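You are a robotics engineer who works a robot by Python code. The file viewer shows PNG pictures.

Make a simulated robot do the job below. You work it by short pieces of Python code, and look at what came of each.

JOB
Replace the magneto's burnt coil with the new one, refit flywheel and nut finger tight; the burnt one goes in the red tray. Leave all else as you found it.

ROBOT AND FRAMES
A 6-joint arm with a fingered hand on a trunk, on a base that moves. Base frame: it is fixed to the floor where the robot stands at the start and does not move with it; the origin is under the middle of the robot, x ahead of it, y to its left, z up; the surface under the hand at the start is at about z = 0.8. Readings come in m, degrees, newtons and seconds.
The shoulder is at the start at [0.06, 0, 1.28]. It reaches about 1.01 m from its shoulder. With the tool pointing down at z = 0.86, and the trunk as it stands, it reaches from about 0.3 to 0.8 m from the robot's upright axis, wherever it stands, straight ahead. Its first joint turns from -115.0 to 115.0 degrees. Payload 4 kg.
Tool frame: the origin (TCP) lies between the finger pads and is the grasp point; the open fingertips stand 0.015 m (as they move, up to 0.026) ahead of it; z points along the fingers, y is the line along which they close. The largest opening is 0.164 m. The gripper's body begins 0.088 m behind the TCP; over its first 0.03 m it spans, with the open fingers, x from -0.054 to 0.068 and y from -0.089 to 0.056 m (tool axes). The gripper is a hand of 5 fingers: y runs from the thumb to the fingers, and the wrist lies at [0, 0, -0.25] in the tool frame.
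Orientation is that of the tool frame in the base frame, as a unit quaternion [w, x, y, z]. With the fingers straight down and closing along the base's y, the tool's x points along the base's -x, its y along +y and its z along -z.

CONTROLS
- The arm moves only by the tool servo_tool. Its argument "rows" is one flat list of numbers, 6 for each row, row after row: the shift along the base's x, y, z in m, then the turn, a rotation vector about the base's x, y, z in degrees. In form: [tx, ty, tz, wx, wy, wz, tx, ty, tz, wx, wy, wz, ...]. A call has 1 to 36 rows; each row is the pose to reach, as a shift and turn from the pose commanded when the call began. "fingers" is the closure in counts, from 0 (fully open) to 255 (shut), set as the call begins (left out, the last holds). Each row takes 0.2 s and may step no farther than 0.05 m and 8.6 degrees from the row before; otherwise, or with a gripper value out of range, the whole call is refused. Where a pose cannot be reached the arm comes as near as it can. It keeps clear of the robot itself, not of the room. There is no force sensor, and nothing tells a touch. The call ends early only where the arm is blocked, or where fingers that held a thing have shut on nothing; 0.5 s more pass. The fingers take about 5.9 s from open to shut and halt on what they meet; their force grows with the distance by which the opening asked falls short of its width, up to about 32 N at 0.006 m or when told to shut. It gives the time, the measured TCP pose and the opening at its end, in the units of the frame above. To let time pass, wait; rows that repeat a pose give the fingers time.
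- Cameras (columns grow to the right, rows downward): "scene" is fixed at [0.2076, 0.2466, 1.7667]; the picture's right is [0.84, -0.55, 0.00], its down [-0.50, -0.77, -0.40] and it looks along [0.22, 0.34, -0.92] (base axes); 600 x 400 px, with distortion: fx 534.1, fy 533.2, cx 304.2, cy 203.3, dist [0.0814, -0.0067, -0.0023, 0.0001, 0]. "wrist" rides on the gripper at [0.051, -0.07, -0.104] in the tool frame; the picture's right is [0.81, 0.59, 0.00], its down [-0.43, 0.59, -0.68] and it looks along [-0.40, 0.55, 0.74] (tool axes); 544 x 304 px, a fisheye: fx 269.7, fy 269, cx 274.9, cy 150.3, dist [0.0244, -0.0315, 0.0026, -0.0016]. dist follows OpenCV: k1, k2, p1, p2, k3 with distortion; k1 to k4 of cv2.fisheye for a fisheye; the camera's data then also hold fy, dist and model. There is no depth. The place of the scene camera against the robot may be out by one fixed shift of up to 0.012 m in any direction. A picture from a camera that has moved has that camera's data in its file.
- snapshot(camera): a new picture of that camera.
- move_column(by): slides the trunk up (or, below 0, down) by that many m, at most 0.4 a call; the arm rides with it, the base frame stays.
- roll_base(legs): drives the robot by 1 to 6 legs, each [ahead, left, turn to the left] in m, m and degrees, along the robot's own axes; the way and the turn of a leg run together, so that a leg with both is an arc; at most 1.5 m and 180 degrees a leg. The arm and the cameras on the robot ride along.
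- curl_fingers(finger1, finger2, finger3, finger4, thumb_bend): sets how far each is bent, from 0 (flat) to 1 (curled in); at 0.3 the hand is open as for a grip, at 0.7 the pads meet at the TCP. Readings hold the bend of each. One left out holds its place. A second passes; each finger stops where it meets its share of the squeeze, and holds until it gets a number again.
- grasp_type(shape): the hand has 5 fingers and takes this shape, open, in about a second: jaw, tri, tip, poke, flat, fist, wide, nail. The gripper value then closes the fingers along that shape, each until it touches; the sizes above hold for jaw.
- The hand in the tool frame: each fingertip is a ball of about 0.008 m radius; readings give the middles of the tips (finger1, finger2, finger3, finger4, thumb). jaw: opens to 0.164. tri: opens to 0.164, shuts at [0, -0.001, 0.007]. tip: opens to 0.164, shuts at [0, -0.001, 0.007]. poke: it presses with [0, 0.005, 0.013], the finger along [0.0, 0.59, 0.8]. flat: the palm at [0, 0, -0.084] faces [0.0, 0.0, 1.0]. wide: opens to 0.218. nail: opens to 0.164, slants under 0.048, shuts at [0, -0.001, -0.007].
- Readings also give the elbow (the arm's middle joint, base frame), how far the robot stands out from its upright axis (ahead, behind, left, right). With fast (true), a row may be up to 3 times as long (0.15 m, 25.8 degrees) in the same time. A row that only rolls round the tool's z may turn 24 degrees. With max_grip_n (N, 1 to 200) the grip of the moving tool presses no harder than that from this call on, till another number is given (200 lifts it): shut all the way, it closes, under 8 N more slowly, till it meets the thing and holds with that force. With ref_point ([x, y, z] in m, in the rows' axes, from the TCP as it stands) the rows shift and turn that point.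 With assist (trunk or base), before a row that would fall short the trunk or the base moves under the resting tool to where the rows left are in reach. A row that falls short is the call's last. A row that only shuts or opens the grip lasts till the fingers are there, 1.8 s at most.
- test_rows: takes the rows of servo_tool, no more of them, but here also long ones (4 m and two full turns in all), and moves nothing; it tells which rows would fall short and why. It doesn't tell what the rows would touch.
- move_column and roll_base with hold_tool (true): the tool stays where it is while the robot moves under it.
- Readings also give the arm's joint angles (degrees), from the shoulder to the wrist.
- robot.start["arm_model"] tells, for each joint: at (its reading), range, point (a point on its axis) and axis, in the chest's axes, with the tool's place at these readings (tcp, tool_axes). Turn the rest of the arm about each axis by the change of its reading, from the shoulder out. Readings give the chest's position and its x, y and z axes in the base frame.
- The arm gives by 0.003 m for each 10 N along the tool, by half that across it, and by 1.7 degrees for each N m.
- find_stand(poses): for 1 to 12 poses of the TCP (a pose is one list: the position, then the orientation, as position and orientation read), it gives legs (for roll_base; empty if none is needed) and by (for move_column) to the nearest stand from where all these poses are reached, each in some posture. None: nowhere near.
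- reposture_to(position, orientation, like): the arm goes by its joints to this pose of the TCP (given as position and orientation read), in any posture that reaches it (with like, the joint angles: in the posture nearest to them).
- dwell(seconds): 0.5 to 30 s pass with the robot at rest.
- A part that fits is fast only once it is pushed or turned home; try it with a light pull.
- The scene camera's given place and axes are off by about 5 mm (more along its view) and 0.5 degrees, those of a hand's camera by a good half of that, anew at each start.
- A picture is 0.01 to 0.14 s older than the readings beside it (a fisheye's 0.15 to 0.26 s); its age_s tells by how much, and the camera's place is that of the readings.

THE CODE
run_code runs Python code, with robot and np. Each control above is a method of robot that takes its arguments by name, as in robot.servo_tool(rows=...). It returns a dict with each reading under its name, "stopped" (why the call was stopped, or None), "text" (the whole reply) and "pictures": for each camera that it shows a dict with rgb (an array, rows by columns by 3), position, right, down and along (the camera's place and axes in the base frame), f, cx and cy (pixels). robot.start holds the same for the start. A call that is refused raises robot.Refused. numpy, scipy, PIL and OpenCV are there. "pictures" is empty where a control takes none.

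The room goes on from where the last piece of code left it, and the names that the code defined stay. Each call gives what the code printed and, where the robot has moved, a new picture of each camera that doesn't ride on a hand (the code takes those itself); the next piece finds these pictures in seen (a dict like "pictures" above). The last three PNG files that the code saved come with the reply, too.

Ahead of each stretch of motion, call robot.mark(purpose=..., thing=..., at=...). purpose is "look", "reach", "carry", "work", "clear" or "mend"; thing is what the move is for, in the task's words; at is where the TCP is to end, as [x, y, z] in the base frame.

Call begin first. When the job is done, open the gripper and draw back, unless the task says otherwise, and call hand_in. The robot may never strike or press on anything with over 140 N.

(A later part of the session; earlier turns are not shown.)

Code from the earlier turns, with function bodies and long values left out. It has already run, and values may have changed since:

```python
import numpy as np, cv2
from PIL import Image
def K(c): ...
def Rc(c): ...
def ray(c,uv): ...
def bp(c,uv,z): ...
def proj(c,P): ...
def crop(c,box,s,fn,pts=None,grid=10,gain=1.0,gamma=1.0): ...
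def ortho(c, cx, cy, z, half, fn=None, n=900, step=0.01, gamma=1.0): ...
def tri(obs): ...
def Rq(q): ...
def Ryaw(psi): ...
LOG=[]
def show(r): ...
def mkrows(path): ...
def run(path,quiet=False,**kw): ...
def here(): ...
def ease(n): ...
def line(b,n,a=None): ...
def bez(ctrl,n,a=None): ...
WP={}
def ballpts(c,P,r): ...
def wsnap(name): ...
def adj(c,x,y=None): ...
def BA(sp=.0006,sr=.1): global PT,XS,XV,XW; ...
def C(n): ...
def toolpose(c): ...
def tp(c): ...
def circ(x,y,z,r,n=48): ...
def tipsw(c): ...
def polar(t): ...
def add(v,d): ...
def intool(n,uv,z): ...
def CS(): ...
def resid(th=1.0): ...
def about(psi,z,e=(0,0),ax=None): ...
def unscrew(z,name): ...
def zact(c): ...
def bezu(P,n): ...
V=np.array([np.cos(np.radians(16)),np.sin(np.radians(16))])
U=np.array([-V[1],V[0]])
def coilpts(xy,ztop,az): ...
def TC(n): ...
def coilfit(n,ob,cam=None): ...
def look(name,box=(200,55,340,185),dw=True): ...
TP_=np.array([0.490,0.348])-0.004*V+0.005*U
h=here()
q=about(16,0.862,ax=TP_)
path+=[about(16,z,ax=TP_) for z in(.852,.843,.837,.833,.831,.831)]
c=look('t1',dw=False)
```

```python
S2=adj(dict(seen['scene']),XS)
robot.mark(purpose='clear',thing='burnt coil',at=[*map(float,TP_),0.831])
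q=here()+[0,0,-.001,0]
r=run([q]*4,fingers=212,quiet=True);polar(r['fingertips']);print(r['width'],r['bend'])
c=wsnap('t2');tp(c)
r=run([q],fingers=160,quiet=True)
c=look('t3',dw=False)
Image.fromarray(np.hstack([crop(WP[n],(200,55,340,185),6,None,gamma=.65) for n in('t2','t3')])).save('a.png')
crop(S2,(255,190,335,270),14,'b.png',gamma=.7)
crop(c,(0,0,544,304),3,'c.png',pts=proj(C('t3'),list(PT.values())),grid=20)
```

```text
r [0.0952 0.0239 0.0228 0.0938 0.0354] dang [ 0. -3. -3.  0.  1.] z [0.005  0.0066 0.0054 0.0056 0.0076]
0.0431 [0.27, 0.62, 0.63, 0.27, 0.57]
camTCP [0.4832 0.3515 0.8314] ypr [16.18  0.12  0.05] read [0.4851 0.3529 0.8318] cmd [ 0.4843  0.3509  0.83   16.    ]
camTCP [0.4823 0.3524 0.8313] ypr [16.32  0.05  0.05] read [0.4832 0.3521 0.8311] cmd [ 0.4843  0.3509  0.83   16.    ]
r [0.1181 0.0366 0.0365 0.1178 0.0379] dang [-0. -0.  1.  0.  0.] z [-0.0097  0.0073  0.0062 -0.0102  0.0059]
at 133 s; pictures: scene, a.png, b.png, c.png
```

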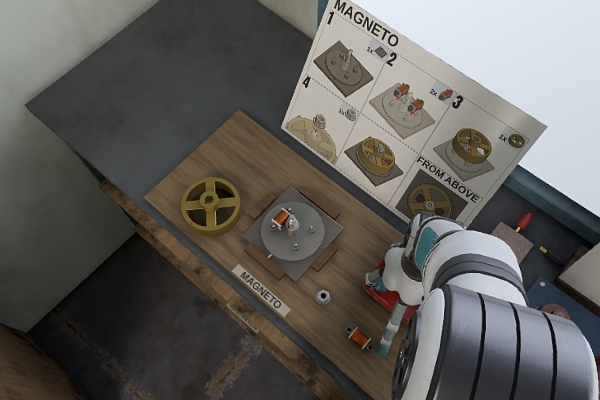

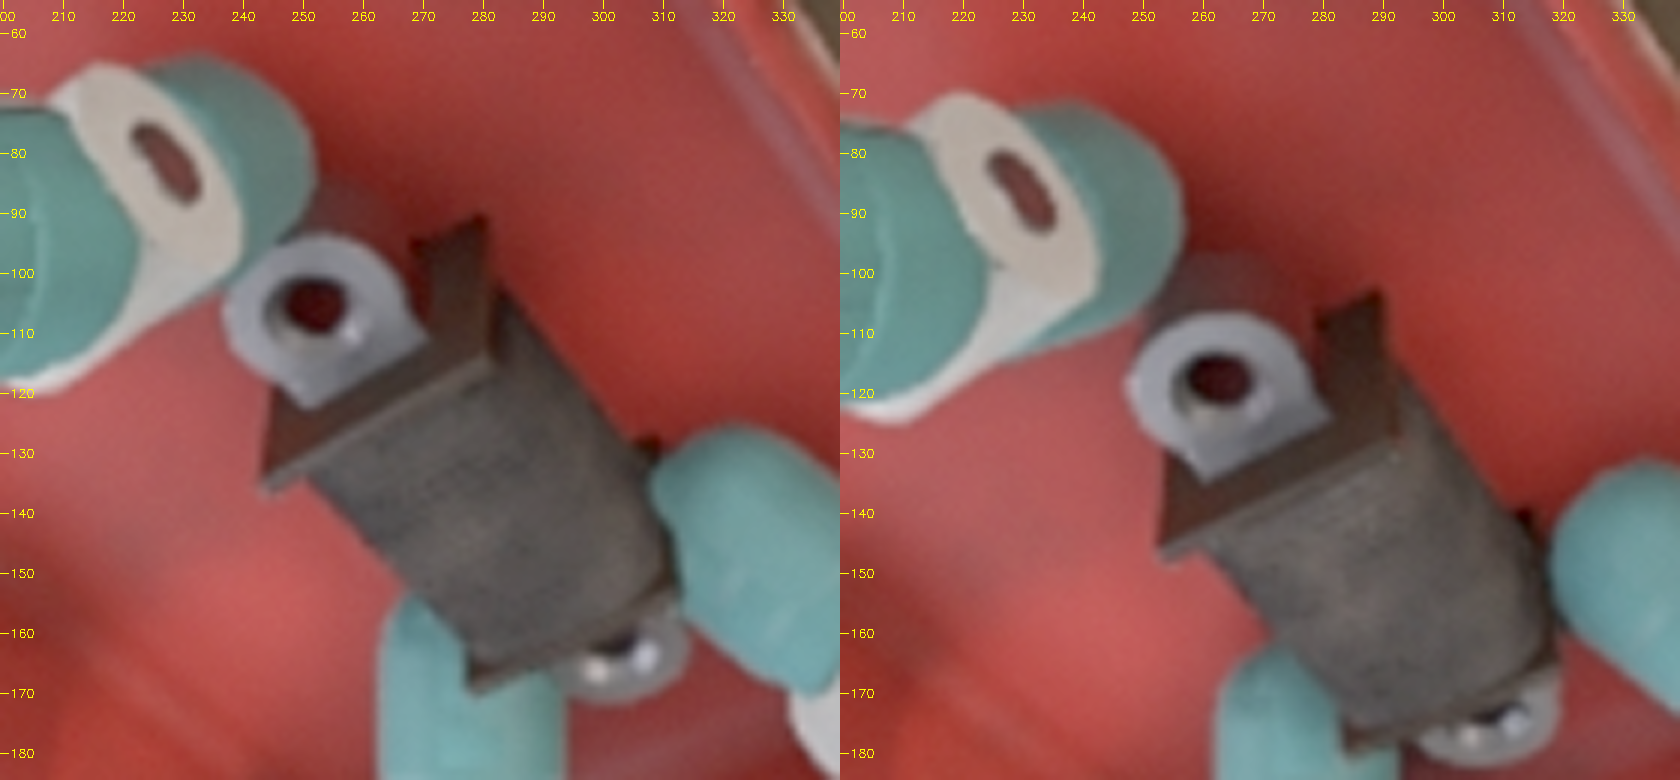

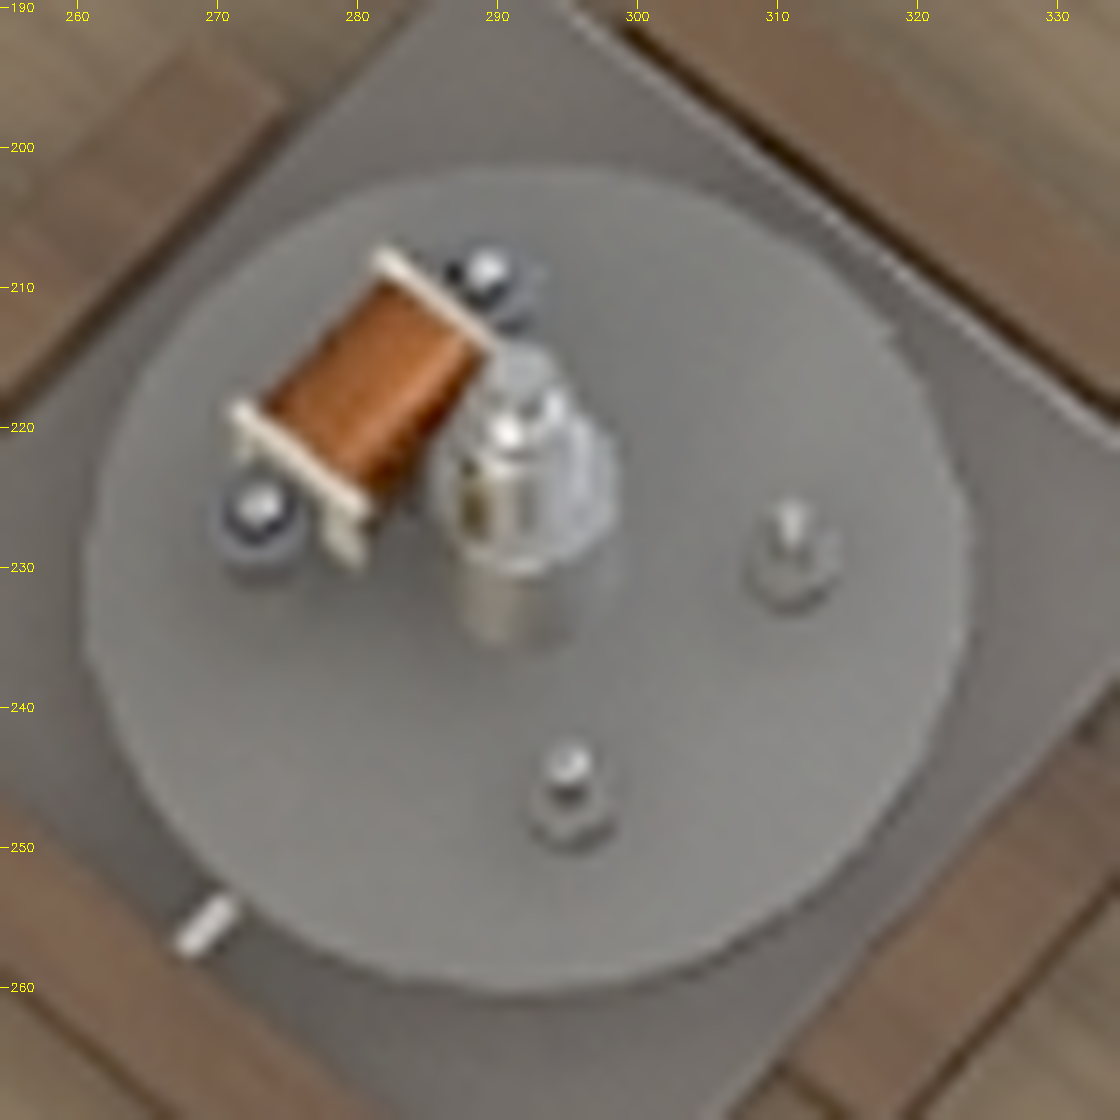

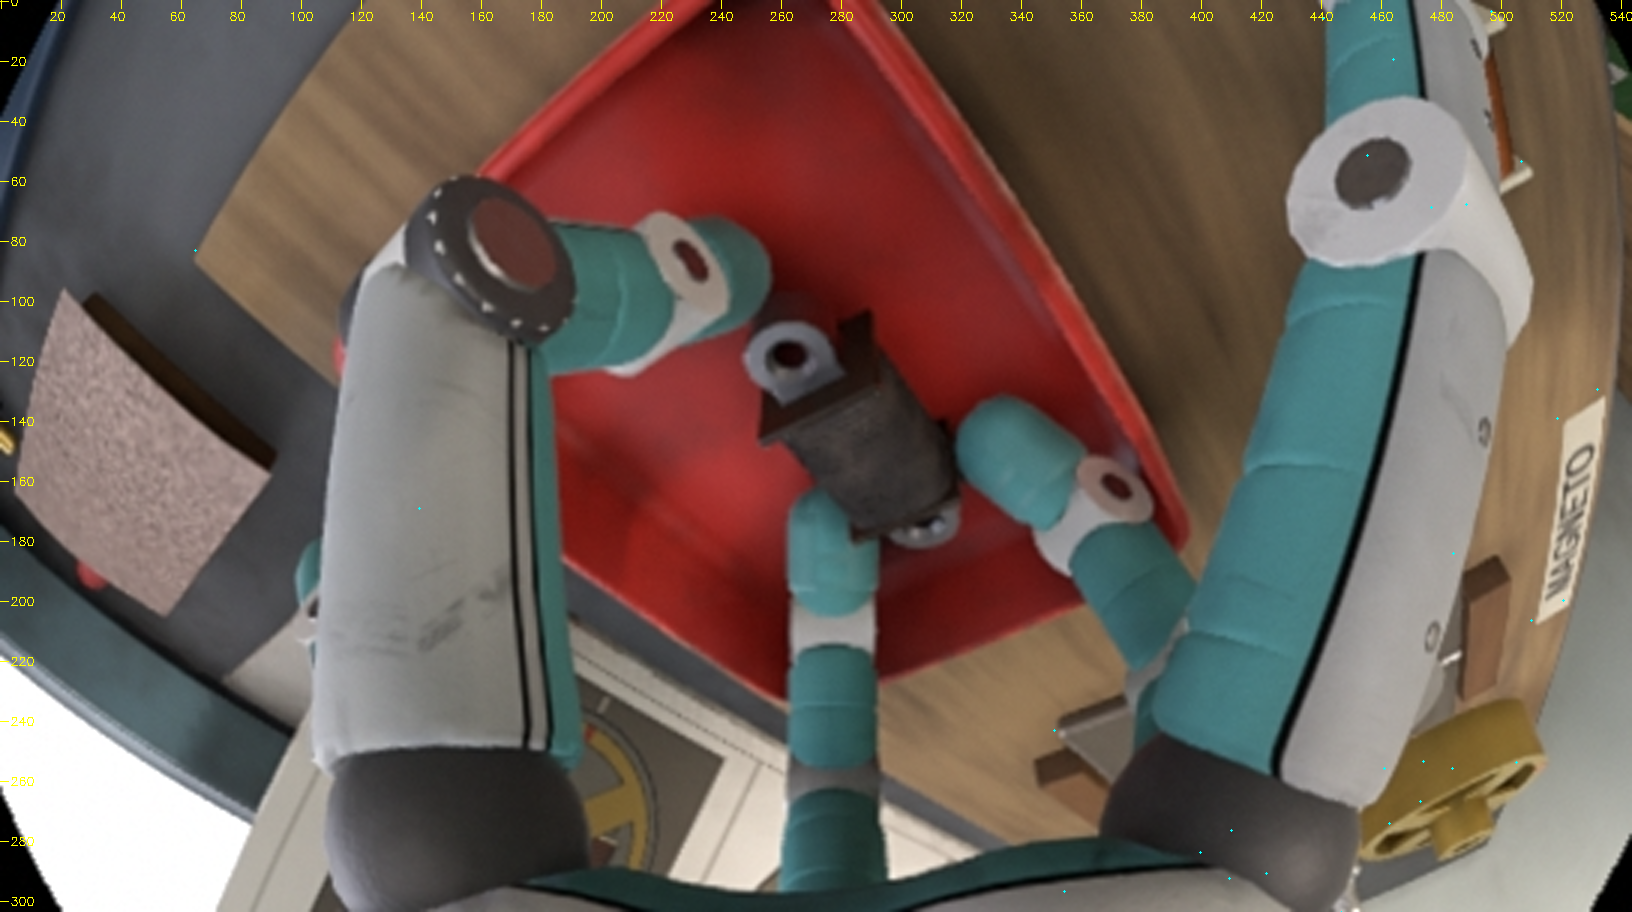

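```python
NC=(PT['h1']+PT['h2'])[:2]/2
robot.mark(purpose='reach',thing='new coil',at=[*map(float,NC),0.830])
h=here()
path=[h+[0,0,dz,0] for dz in(.003,.010,.020,.032)]
r=run(path,quiet=True)
q=about(16.7,0.848,ax=NC+0.001*U+np.array([.001,0]))
path=bezu([path[-1],h+[0,0,.075,0],q+[0,0,.06,0],q],10)
path+=[np.r_[q[:2],z,q[3]] for z in(.839,.833,.8297,.8297,.8297)]
r=run(path,fingers=138)
c=look('g1',dw=False)
crop(c,(0,0,544,304),3,'c.png',pts=proj(C('g1'),list(PT.values())),grid=20)
```

```text
t 137.1 pos [0.3681, 0.3241, 0.8308] cmd [0.3677 0.3226 0.8297] 16.7 yaw,tilt [16.55 -0.02 -0.11] w 0.0746 stop None
  j [-46.4, 52.5, 0.0, 112.9, -0.1, 14.5, -60.1] bend [0.0, 0.52, 0.52, 0.0, 0.52]
  tips [[0.1116, -0.0363, -0.0112], [0.0279, 0.0375, 0.0075], [-0.0269, 0.0377, 0.0061], [-0.1115, -0.0367, -0.0108], [-0.0003, -0.0462, 0.0072]]
camTCP [0.3654 0.3221 0.8314] ypr [16.7   0.11 -0.14] read [0.3681 0.3241 0.8308] cmd [ 0.3677  0.3226  0.8297 16.7   ]
r [0.1174 0.0467 0.0463 0.1174 0.0462] dang [-0. -1. -0.  0. -0.] z [-0.0112  0.0075  0.0061 -0.0108  0.0072]
at 137 s; pictures: scene, a.png, c.png
```

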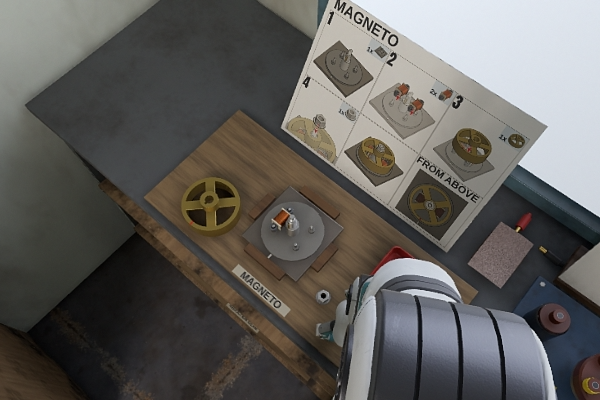

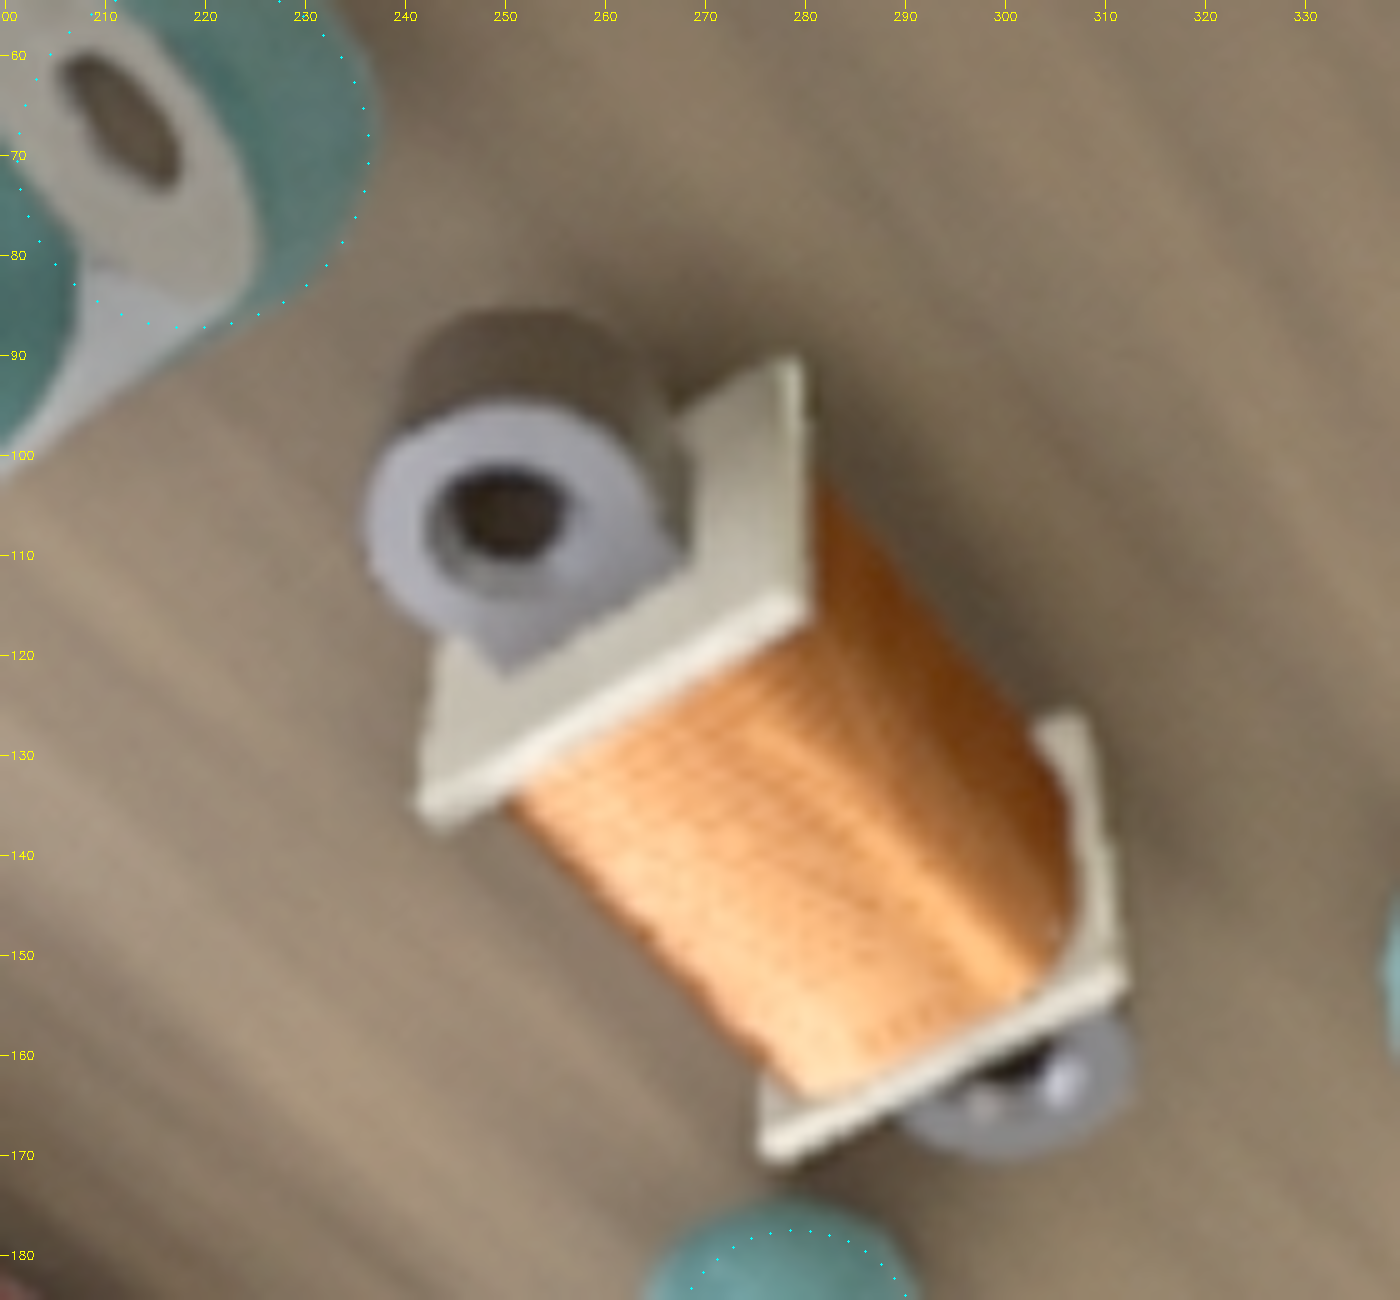

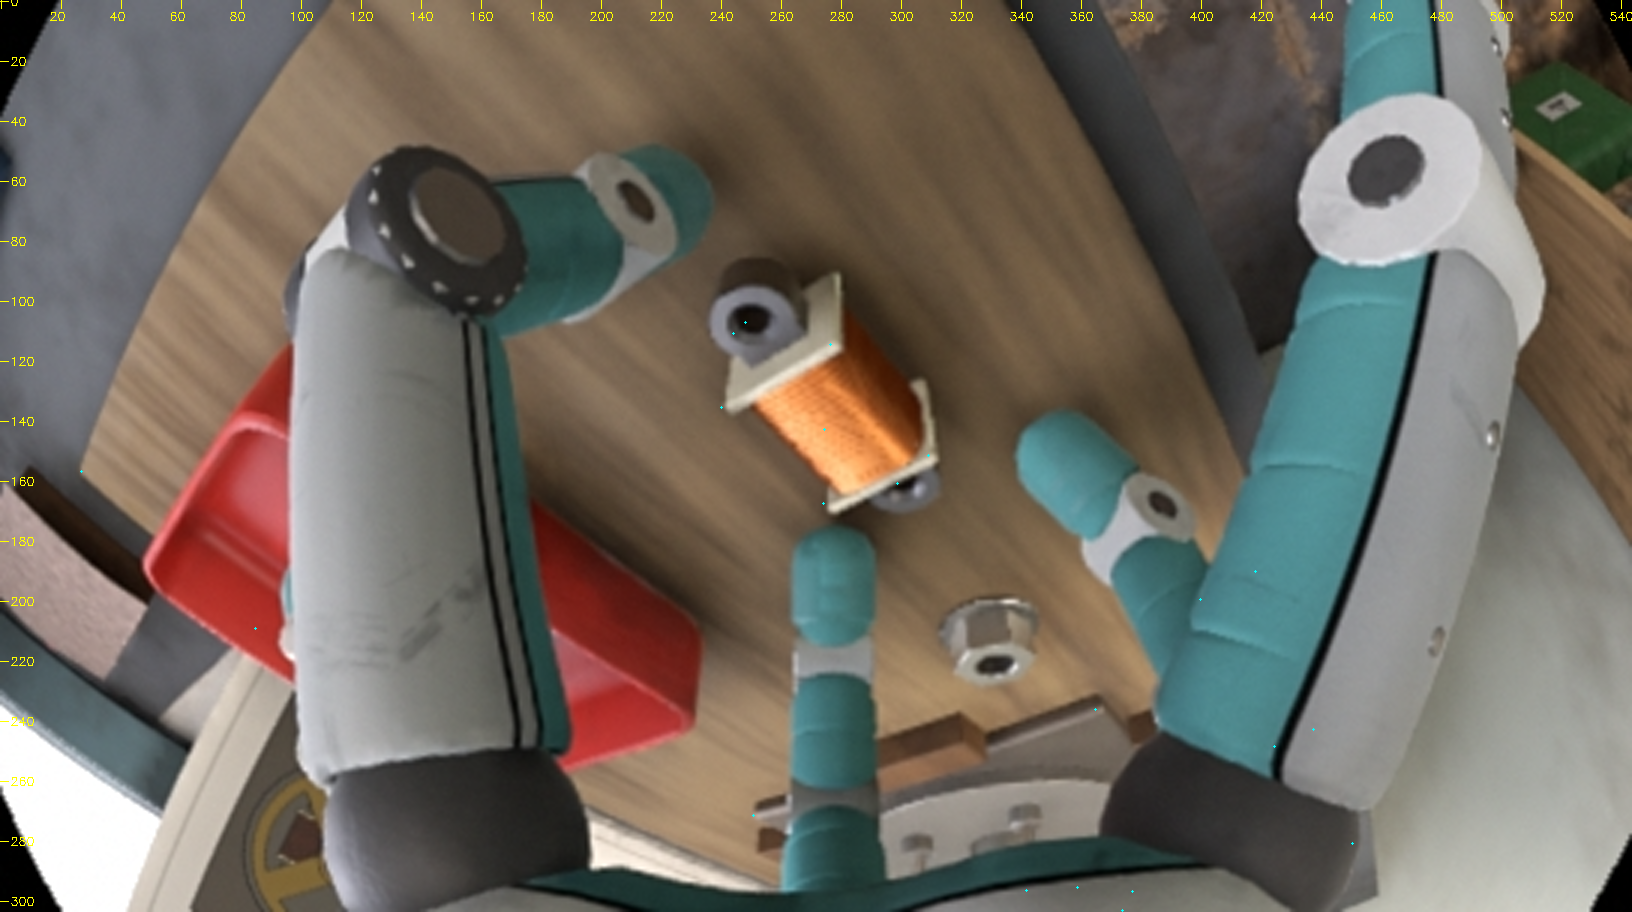

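```python
coilfit('g1',{'hn':(250.2,107.6),'hf':(301,162),'ntl':(242.3,136.3),'ntr':(279.3,115),'nbr':(278.7,90.5),'ftl':(276.7,170),'fbr':(306.7,126),'ftr':(311.3,152.3)})
r=robot.curl_fingers(finger2=0.65,finger3=0.65,thumb_bend=0.572);LOG.append(r);show(r)
c=look('g2',dw=False)
```

```text
g1 centre [-0.0002 -0.0012  0.0079] rot [ 0.2 -0.8  0.7] rms 0.27 ears [[ 0.0001 -0.0238  0.0078]
 [-0.0004  0.0214  0.008 ]]
t 138.4 pos [0.3681, 0.3241, 0.8308] cmd [0.3677 0.3226 0.8297] 16.7 yaw,tilt [16.55 -0.02 -0.11] w 0.0987 stop None
  j [-46.4, 52.4, 0.0, 112.9, -0.1, 14.5, -60.1] bend [0.0, 0.57, 0.57, 0.0, 0.57]
  tips [[0.1116, -0.0363, -0.0112], [0.0191, 0.0255, 0.0099], [-0.0191, 0.0255, 0.0099], [-0.1115, -0.0367, -0.0108], [-0.0004, -0.034, 0.0063]]
camTCP [0.3654 0.3221 0.8314] ypr [16.71  0.11 -0.14] read [0.3681 0.3241 0.8308] cmd [ 0.3677  0.3226  0.8297 16.7   ]
r [0.1174 0.0319 0.0319 0.1174 0.034 ] dang [-0. -1.  1.  0. -1.] z [-0.0112  0.0099  0.0099 -0.0108  0.0063]
at 138 s; pictures: scene, a.png
```

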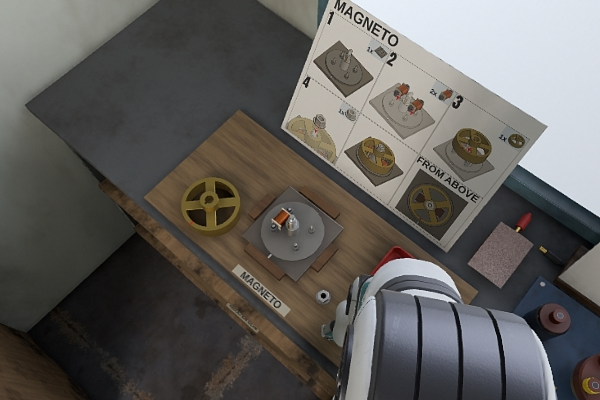

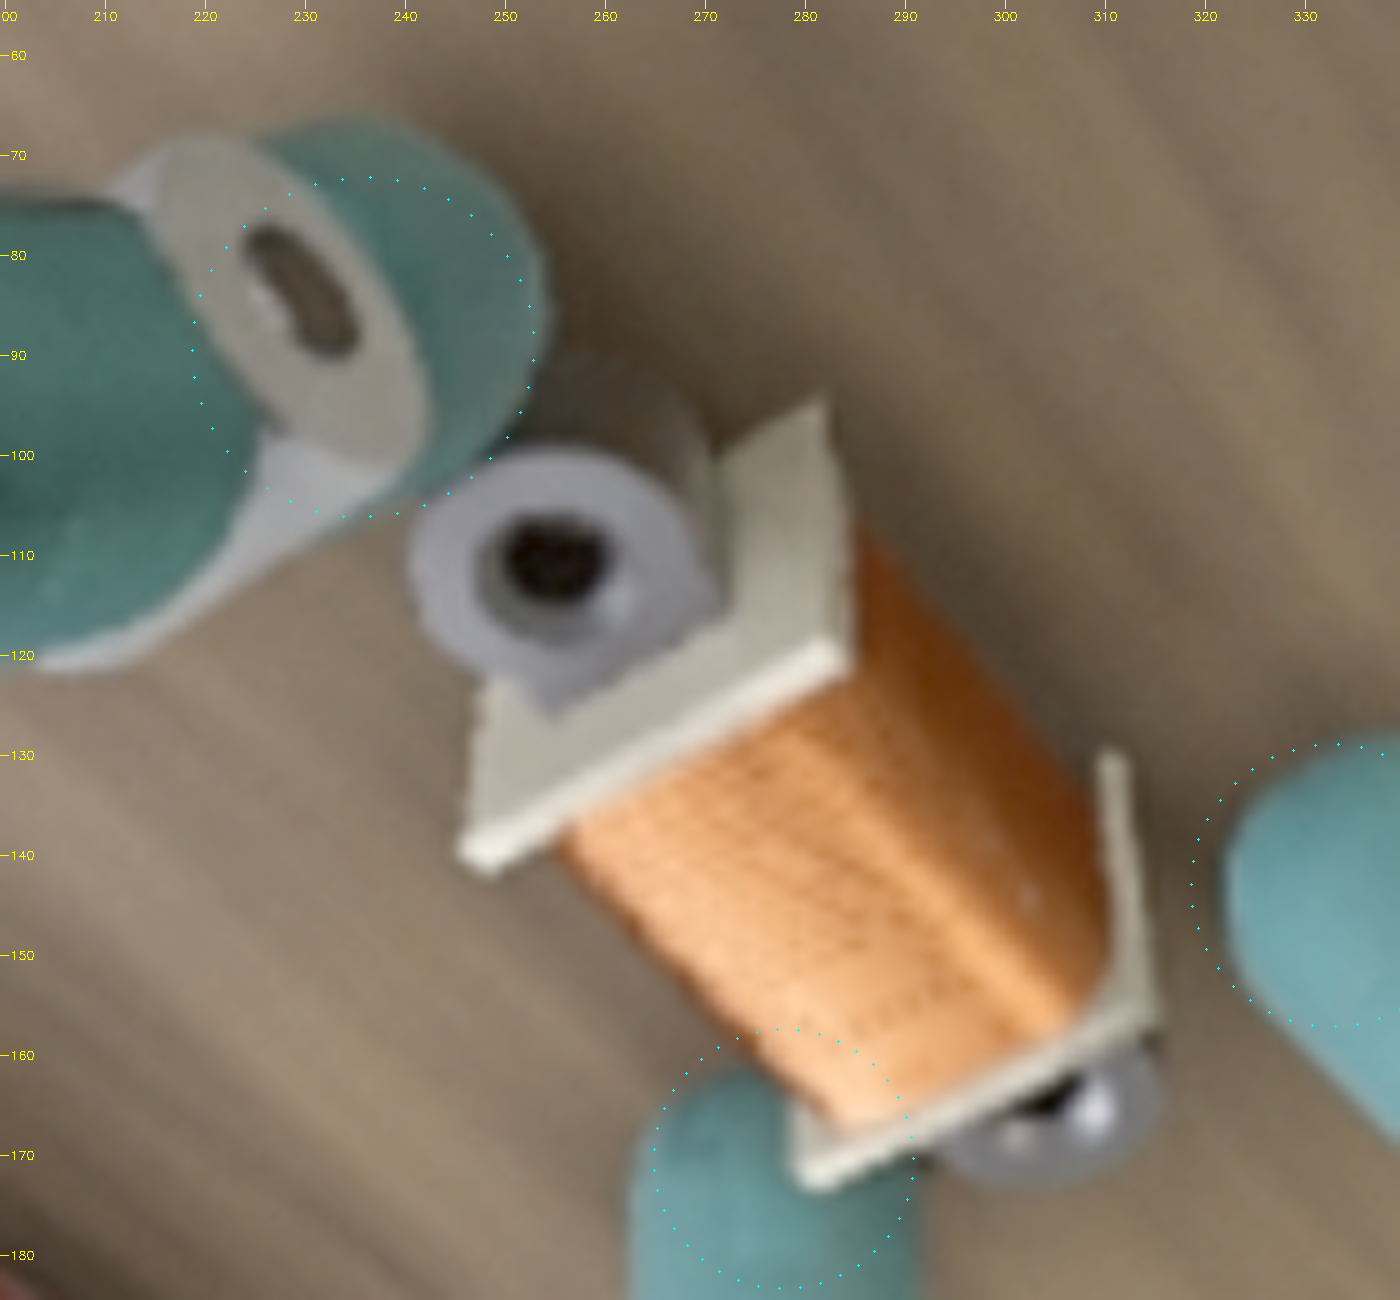

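```python
r=robot.dwell(seconds=1.0);LOG.append(r);show(r)
c=look('g3',dw=False)
```

```text
t 139.4 pos [0.3683, 0.3242, 0.8309] cmd [0.3677 0.3226 0.8297] 16.7 yaw,tilt [16.55 -0.02 -0.11] w 0.0988 stop None
  j [-46.4, 52.5, 0.0, 112.8, -0.2, 14.6, -60.1] bend [0.0, 0.61, 0.61, 0.0, 0.57]
  tips [[0.1116, -0.0363, -0.0112], [0.0149, 0.02, 0.0091], [-0.0151, 0.02, 0.0085], [-0.1115, -0.0367, -0.0108], [0.0003, -0.0353, 0.0072]]
camTCP [0.3657 0.3222 0.8315] ypr [16.71  0.11 -0.16] read [0.3683 0.3242 0.8309] cmd [ 0.3677  0.3226  0.8297 16.7   ]
r [0.1174 0.0249 0.0251 0.1174 0.0353] dang [-0. -1.  1.  0.  0.] z [-0.0112  0.0091  0.0085 -0.0108  0.0072]
at 139 s; pictures: scene, a.png
```

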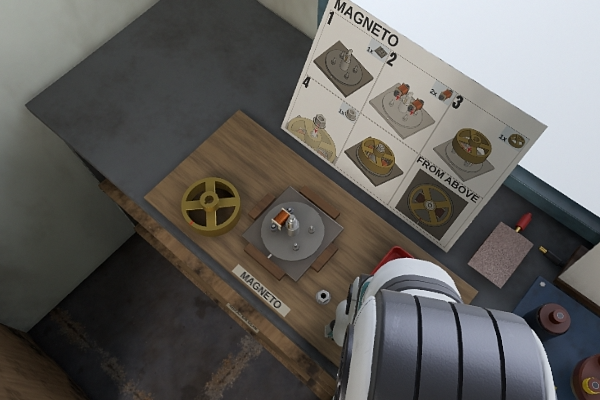

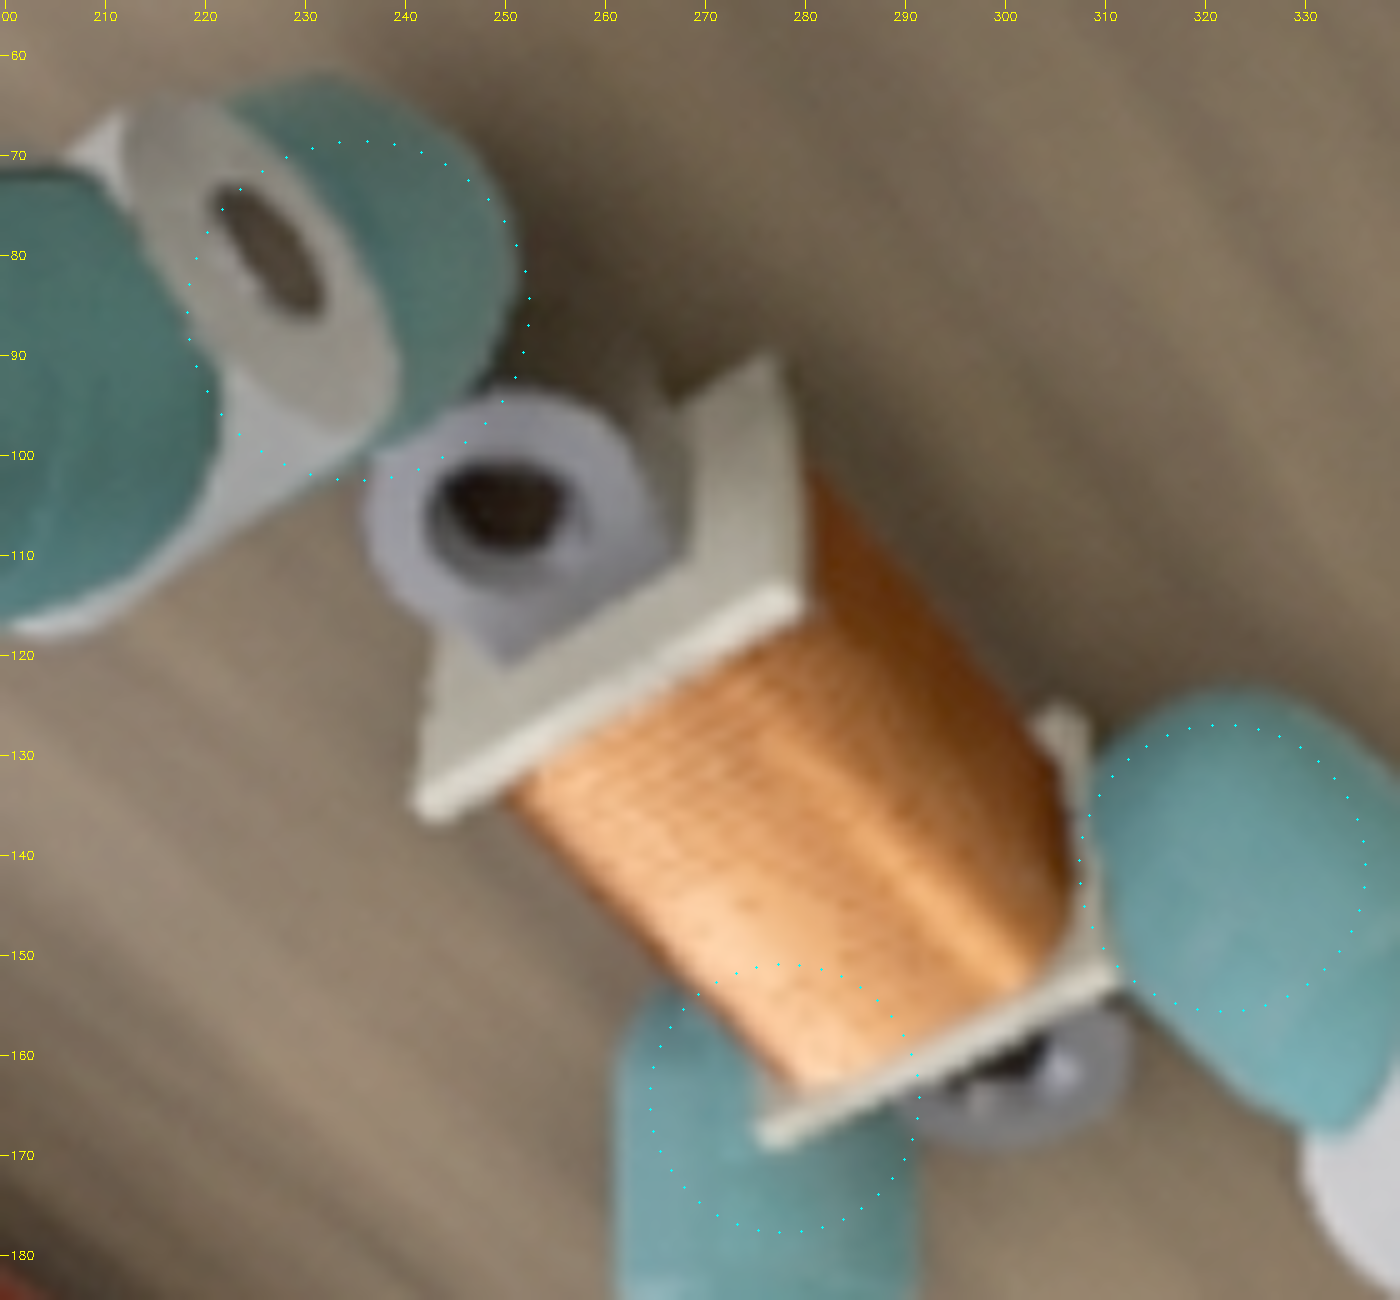

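```python
robot.mark(purpose='carry',thing='new coil',at=[0.3838,0.5286,0.843])
h=here()
r=run([h+[0,0,dz,0] for dz in(.002,.006,.010,.012)])
c=look('g4',dw=False)
```

```text
t 140.5 pos [0.3679, 0.3221, 0.8424] cmd [0.3677 0.3226 0.8417] 16.7 yaw,tilt [16.55 -0.02 -0.11] w 0.0987 stop None
  j [-46.2, 50.8, 0.0, 113.7, -0.1, 15.3, -60.3] bend [0.0, 0.61, 0.6, 0.0, 0.56]
  tips [[0.1116, -0.0363, -0.0112], [0.0149, 0.02, 0.0091], [-0.0154, 0.0195, 0.008], [-0.1115, -0.0367, -0.0108], [0.0008, -0.0352, 0.0058]]
camTCP [0.3671 0.323  0.8412] ypr [16.83  0.01 -0.19] read [0.3679 0.3221 0.8424] cmd [ 0.3677  0.3226  0.8417 16.7   ]
r [0.1174 0.0249 0.0248 0.1174 0.0352] dang [-0. -1.  2.  0.  1.] z [-0.0112  0.0091  0.008  -0.0108  0.0058]
at 141 s; pictures: scene, a.png
```

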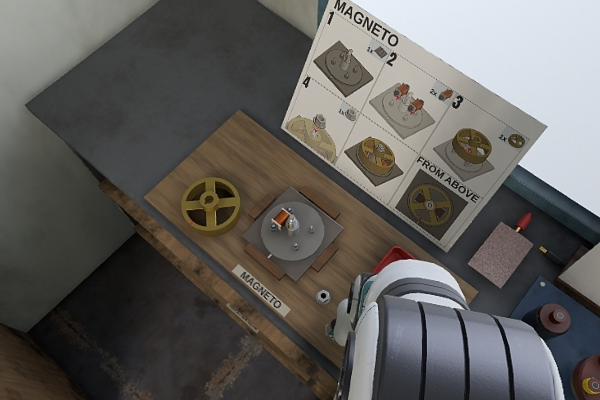

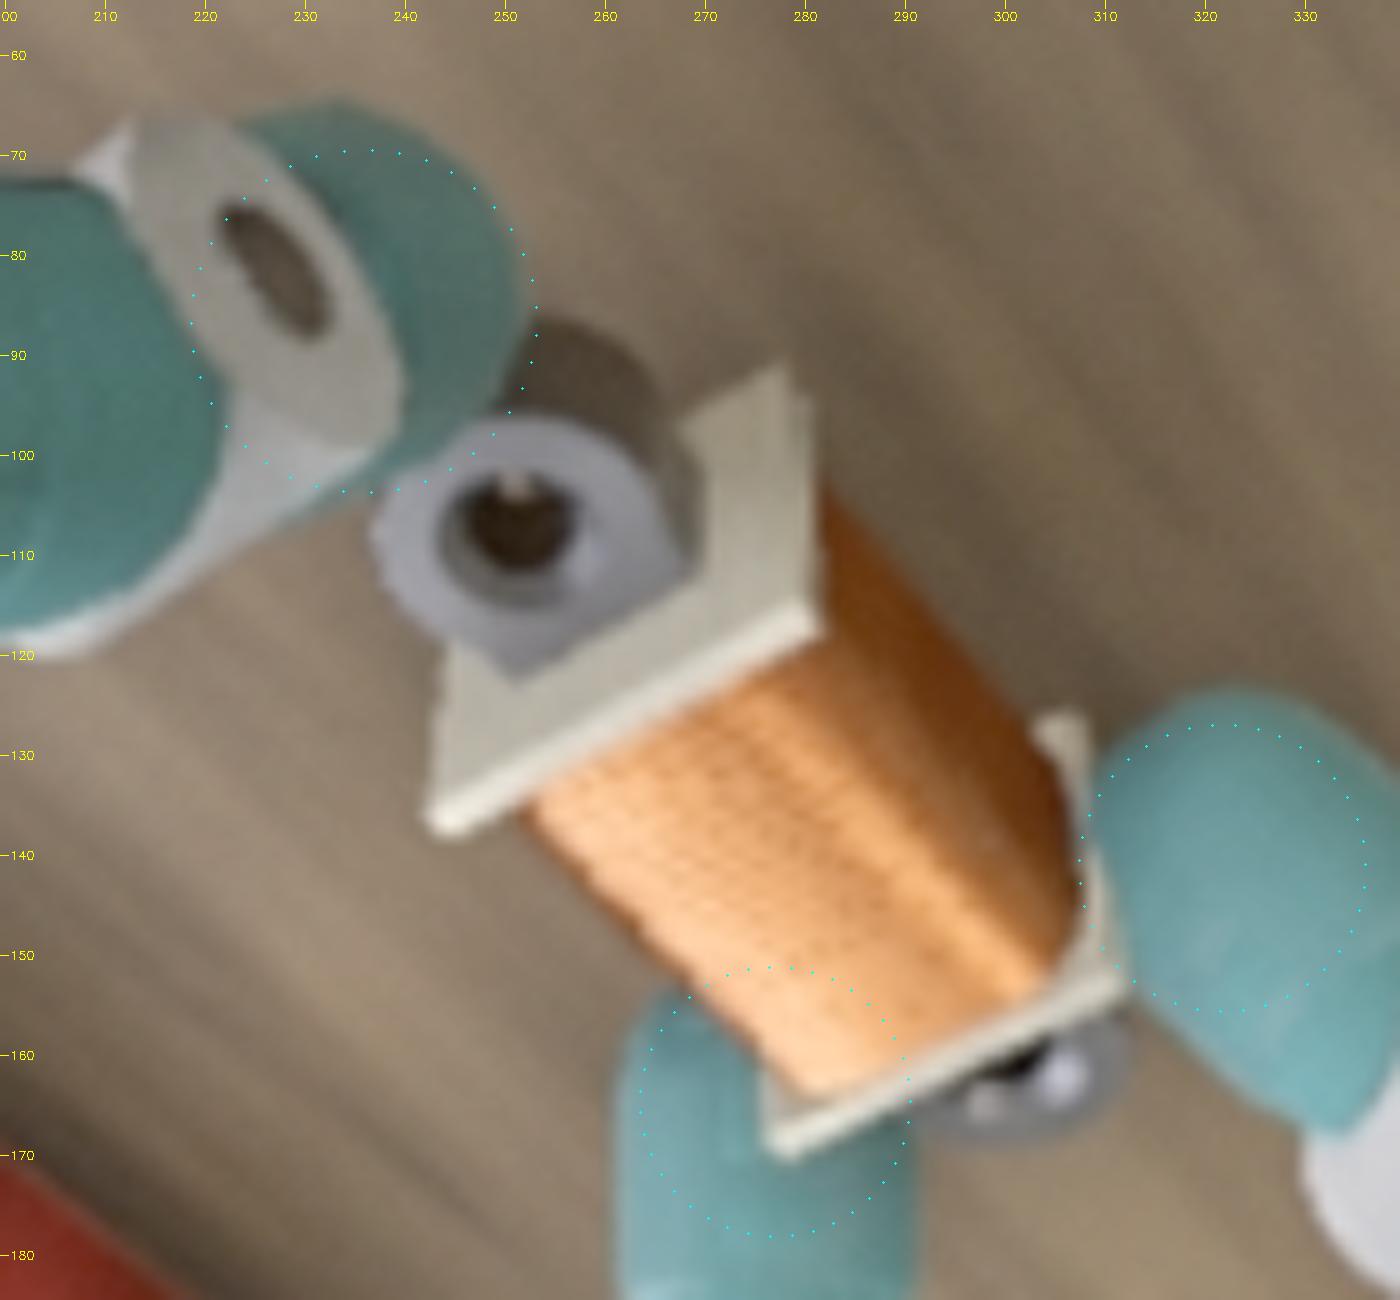

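```python
h=here();q=np.array([0.3838,0.5286,0.8625,106])
path=[h+[0,0,dz,0] for dz in(.006,.017)]
qa=q+np.r_[-U*.003,.030,0]
path+=bezu([path[-1],h+[0,0,.075,10],(h+q)/2+[0,0,.12,0],q+np.r_[-U*.012,.085,-8],qa],17)
path+=[q+np.r_[-U*d,dz,0] for d,dz in((.0015,.019),(.0005,.010),(0,.004),(0,0),(0,0),(0,0))]
print(np.abs(np.diff(np.array(path),axis=0)).max(0))
r=run(path)
c=look('g5',dw=False)
Image.fromarray(np.hstack([crop(WP[n],(200,55,330,220),7,None,gamma=.8) for n in('b20','g5')])).save('b.png')
```

```text
[0.0016 0.0174 0.0135 6.8152]
t 145.9 pos [0.3835, 0.5292, 0.862] cmd [0.3838 0.5286 0.8625] 106.0 yaw,tilt [105.78  -0.16   0.02] w 0.0987 stop None
  j [-58.5, 63.1, 0.0, 78.0, -0.1, 38.7, -137.2] bend [0.0, 0.61, 0.6, 0.0, 0.56]
  tips [[0.1116, -0.0363, -0.0112], [0.0154, 0.0205, 0.0088], [-0.0164, 0.0206, 0.0089], [-0.1115, -0.0367, -0.0108], [0.0008, -0.0352, 0.0058]]
camTCP [0.3828 0.5281 0.8619] ypr [105.93  -0.19  -0.19] read [0.3835 0.5292 0.862 ] cmd [  0.3838   0.5286   0.8625 106.    ]
r [0.1174 0.0256 0.0263 0.1174 0.0352] dang [-0. -1.  3.  0.  1.] z [-0.0112  0.0088  0.0089 -0.0108  0.0058]
at 146 s; pictures: scene, a.png, b.png
```

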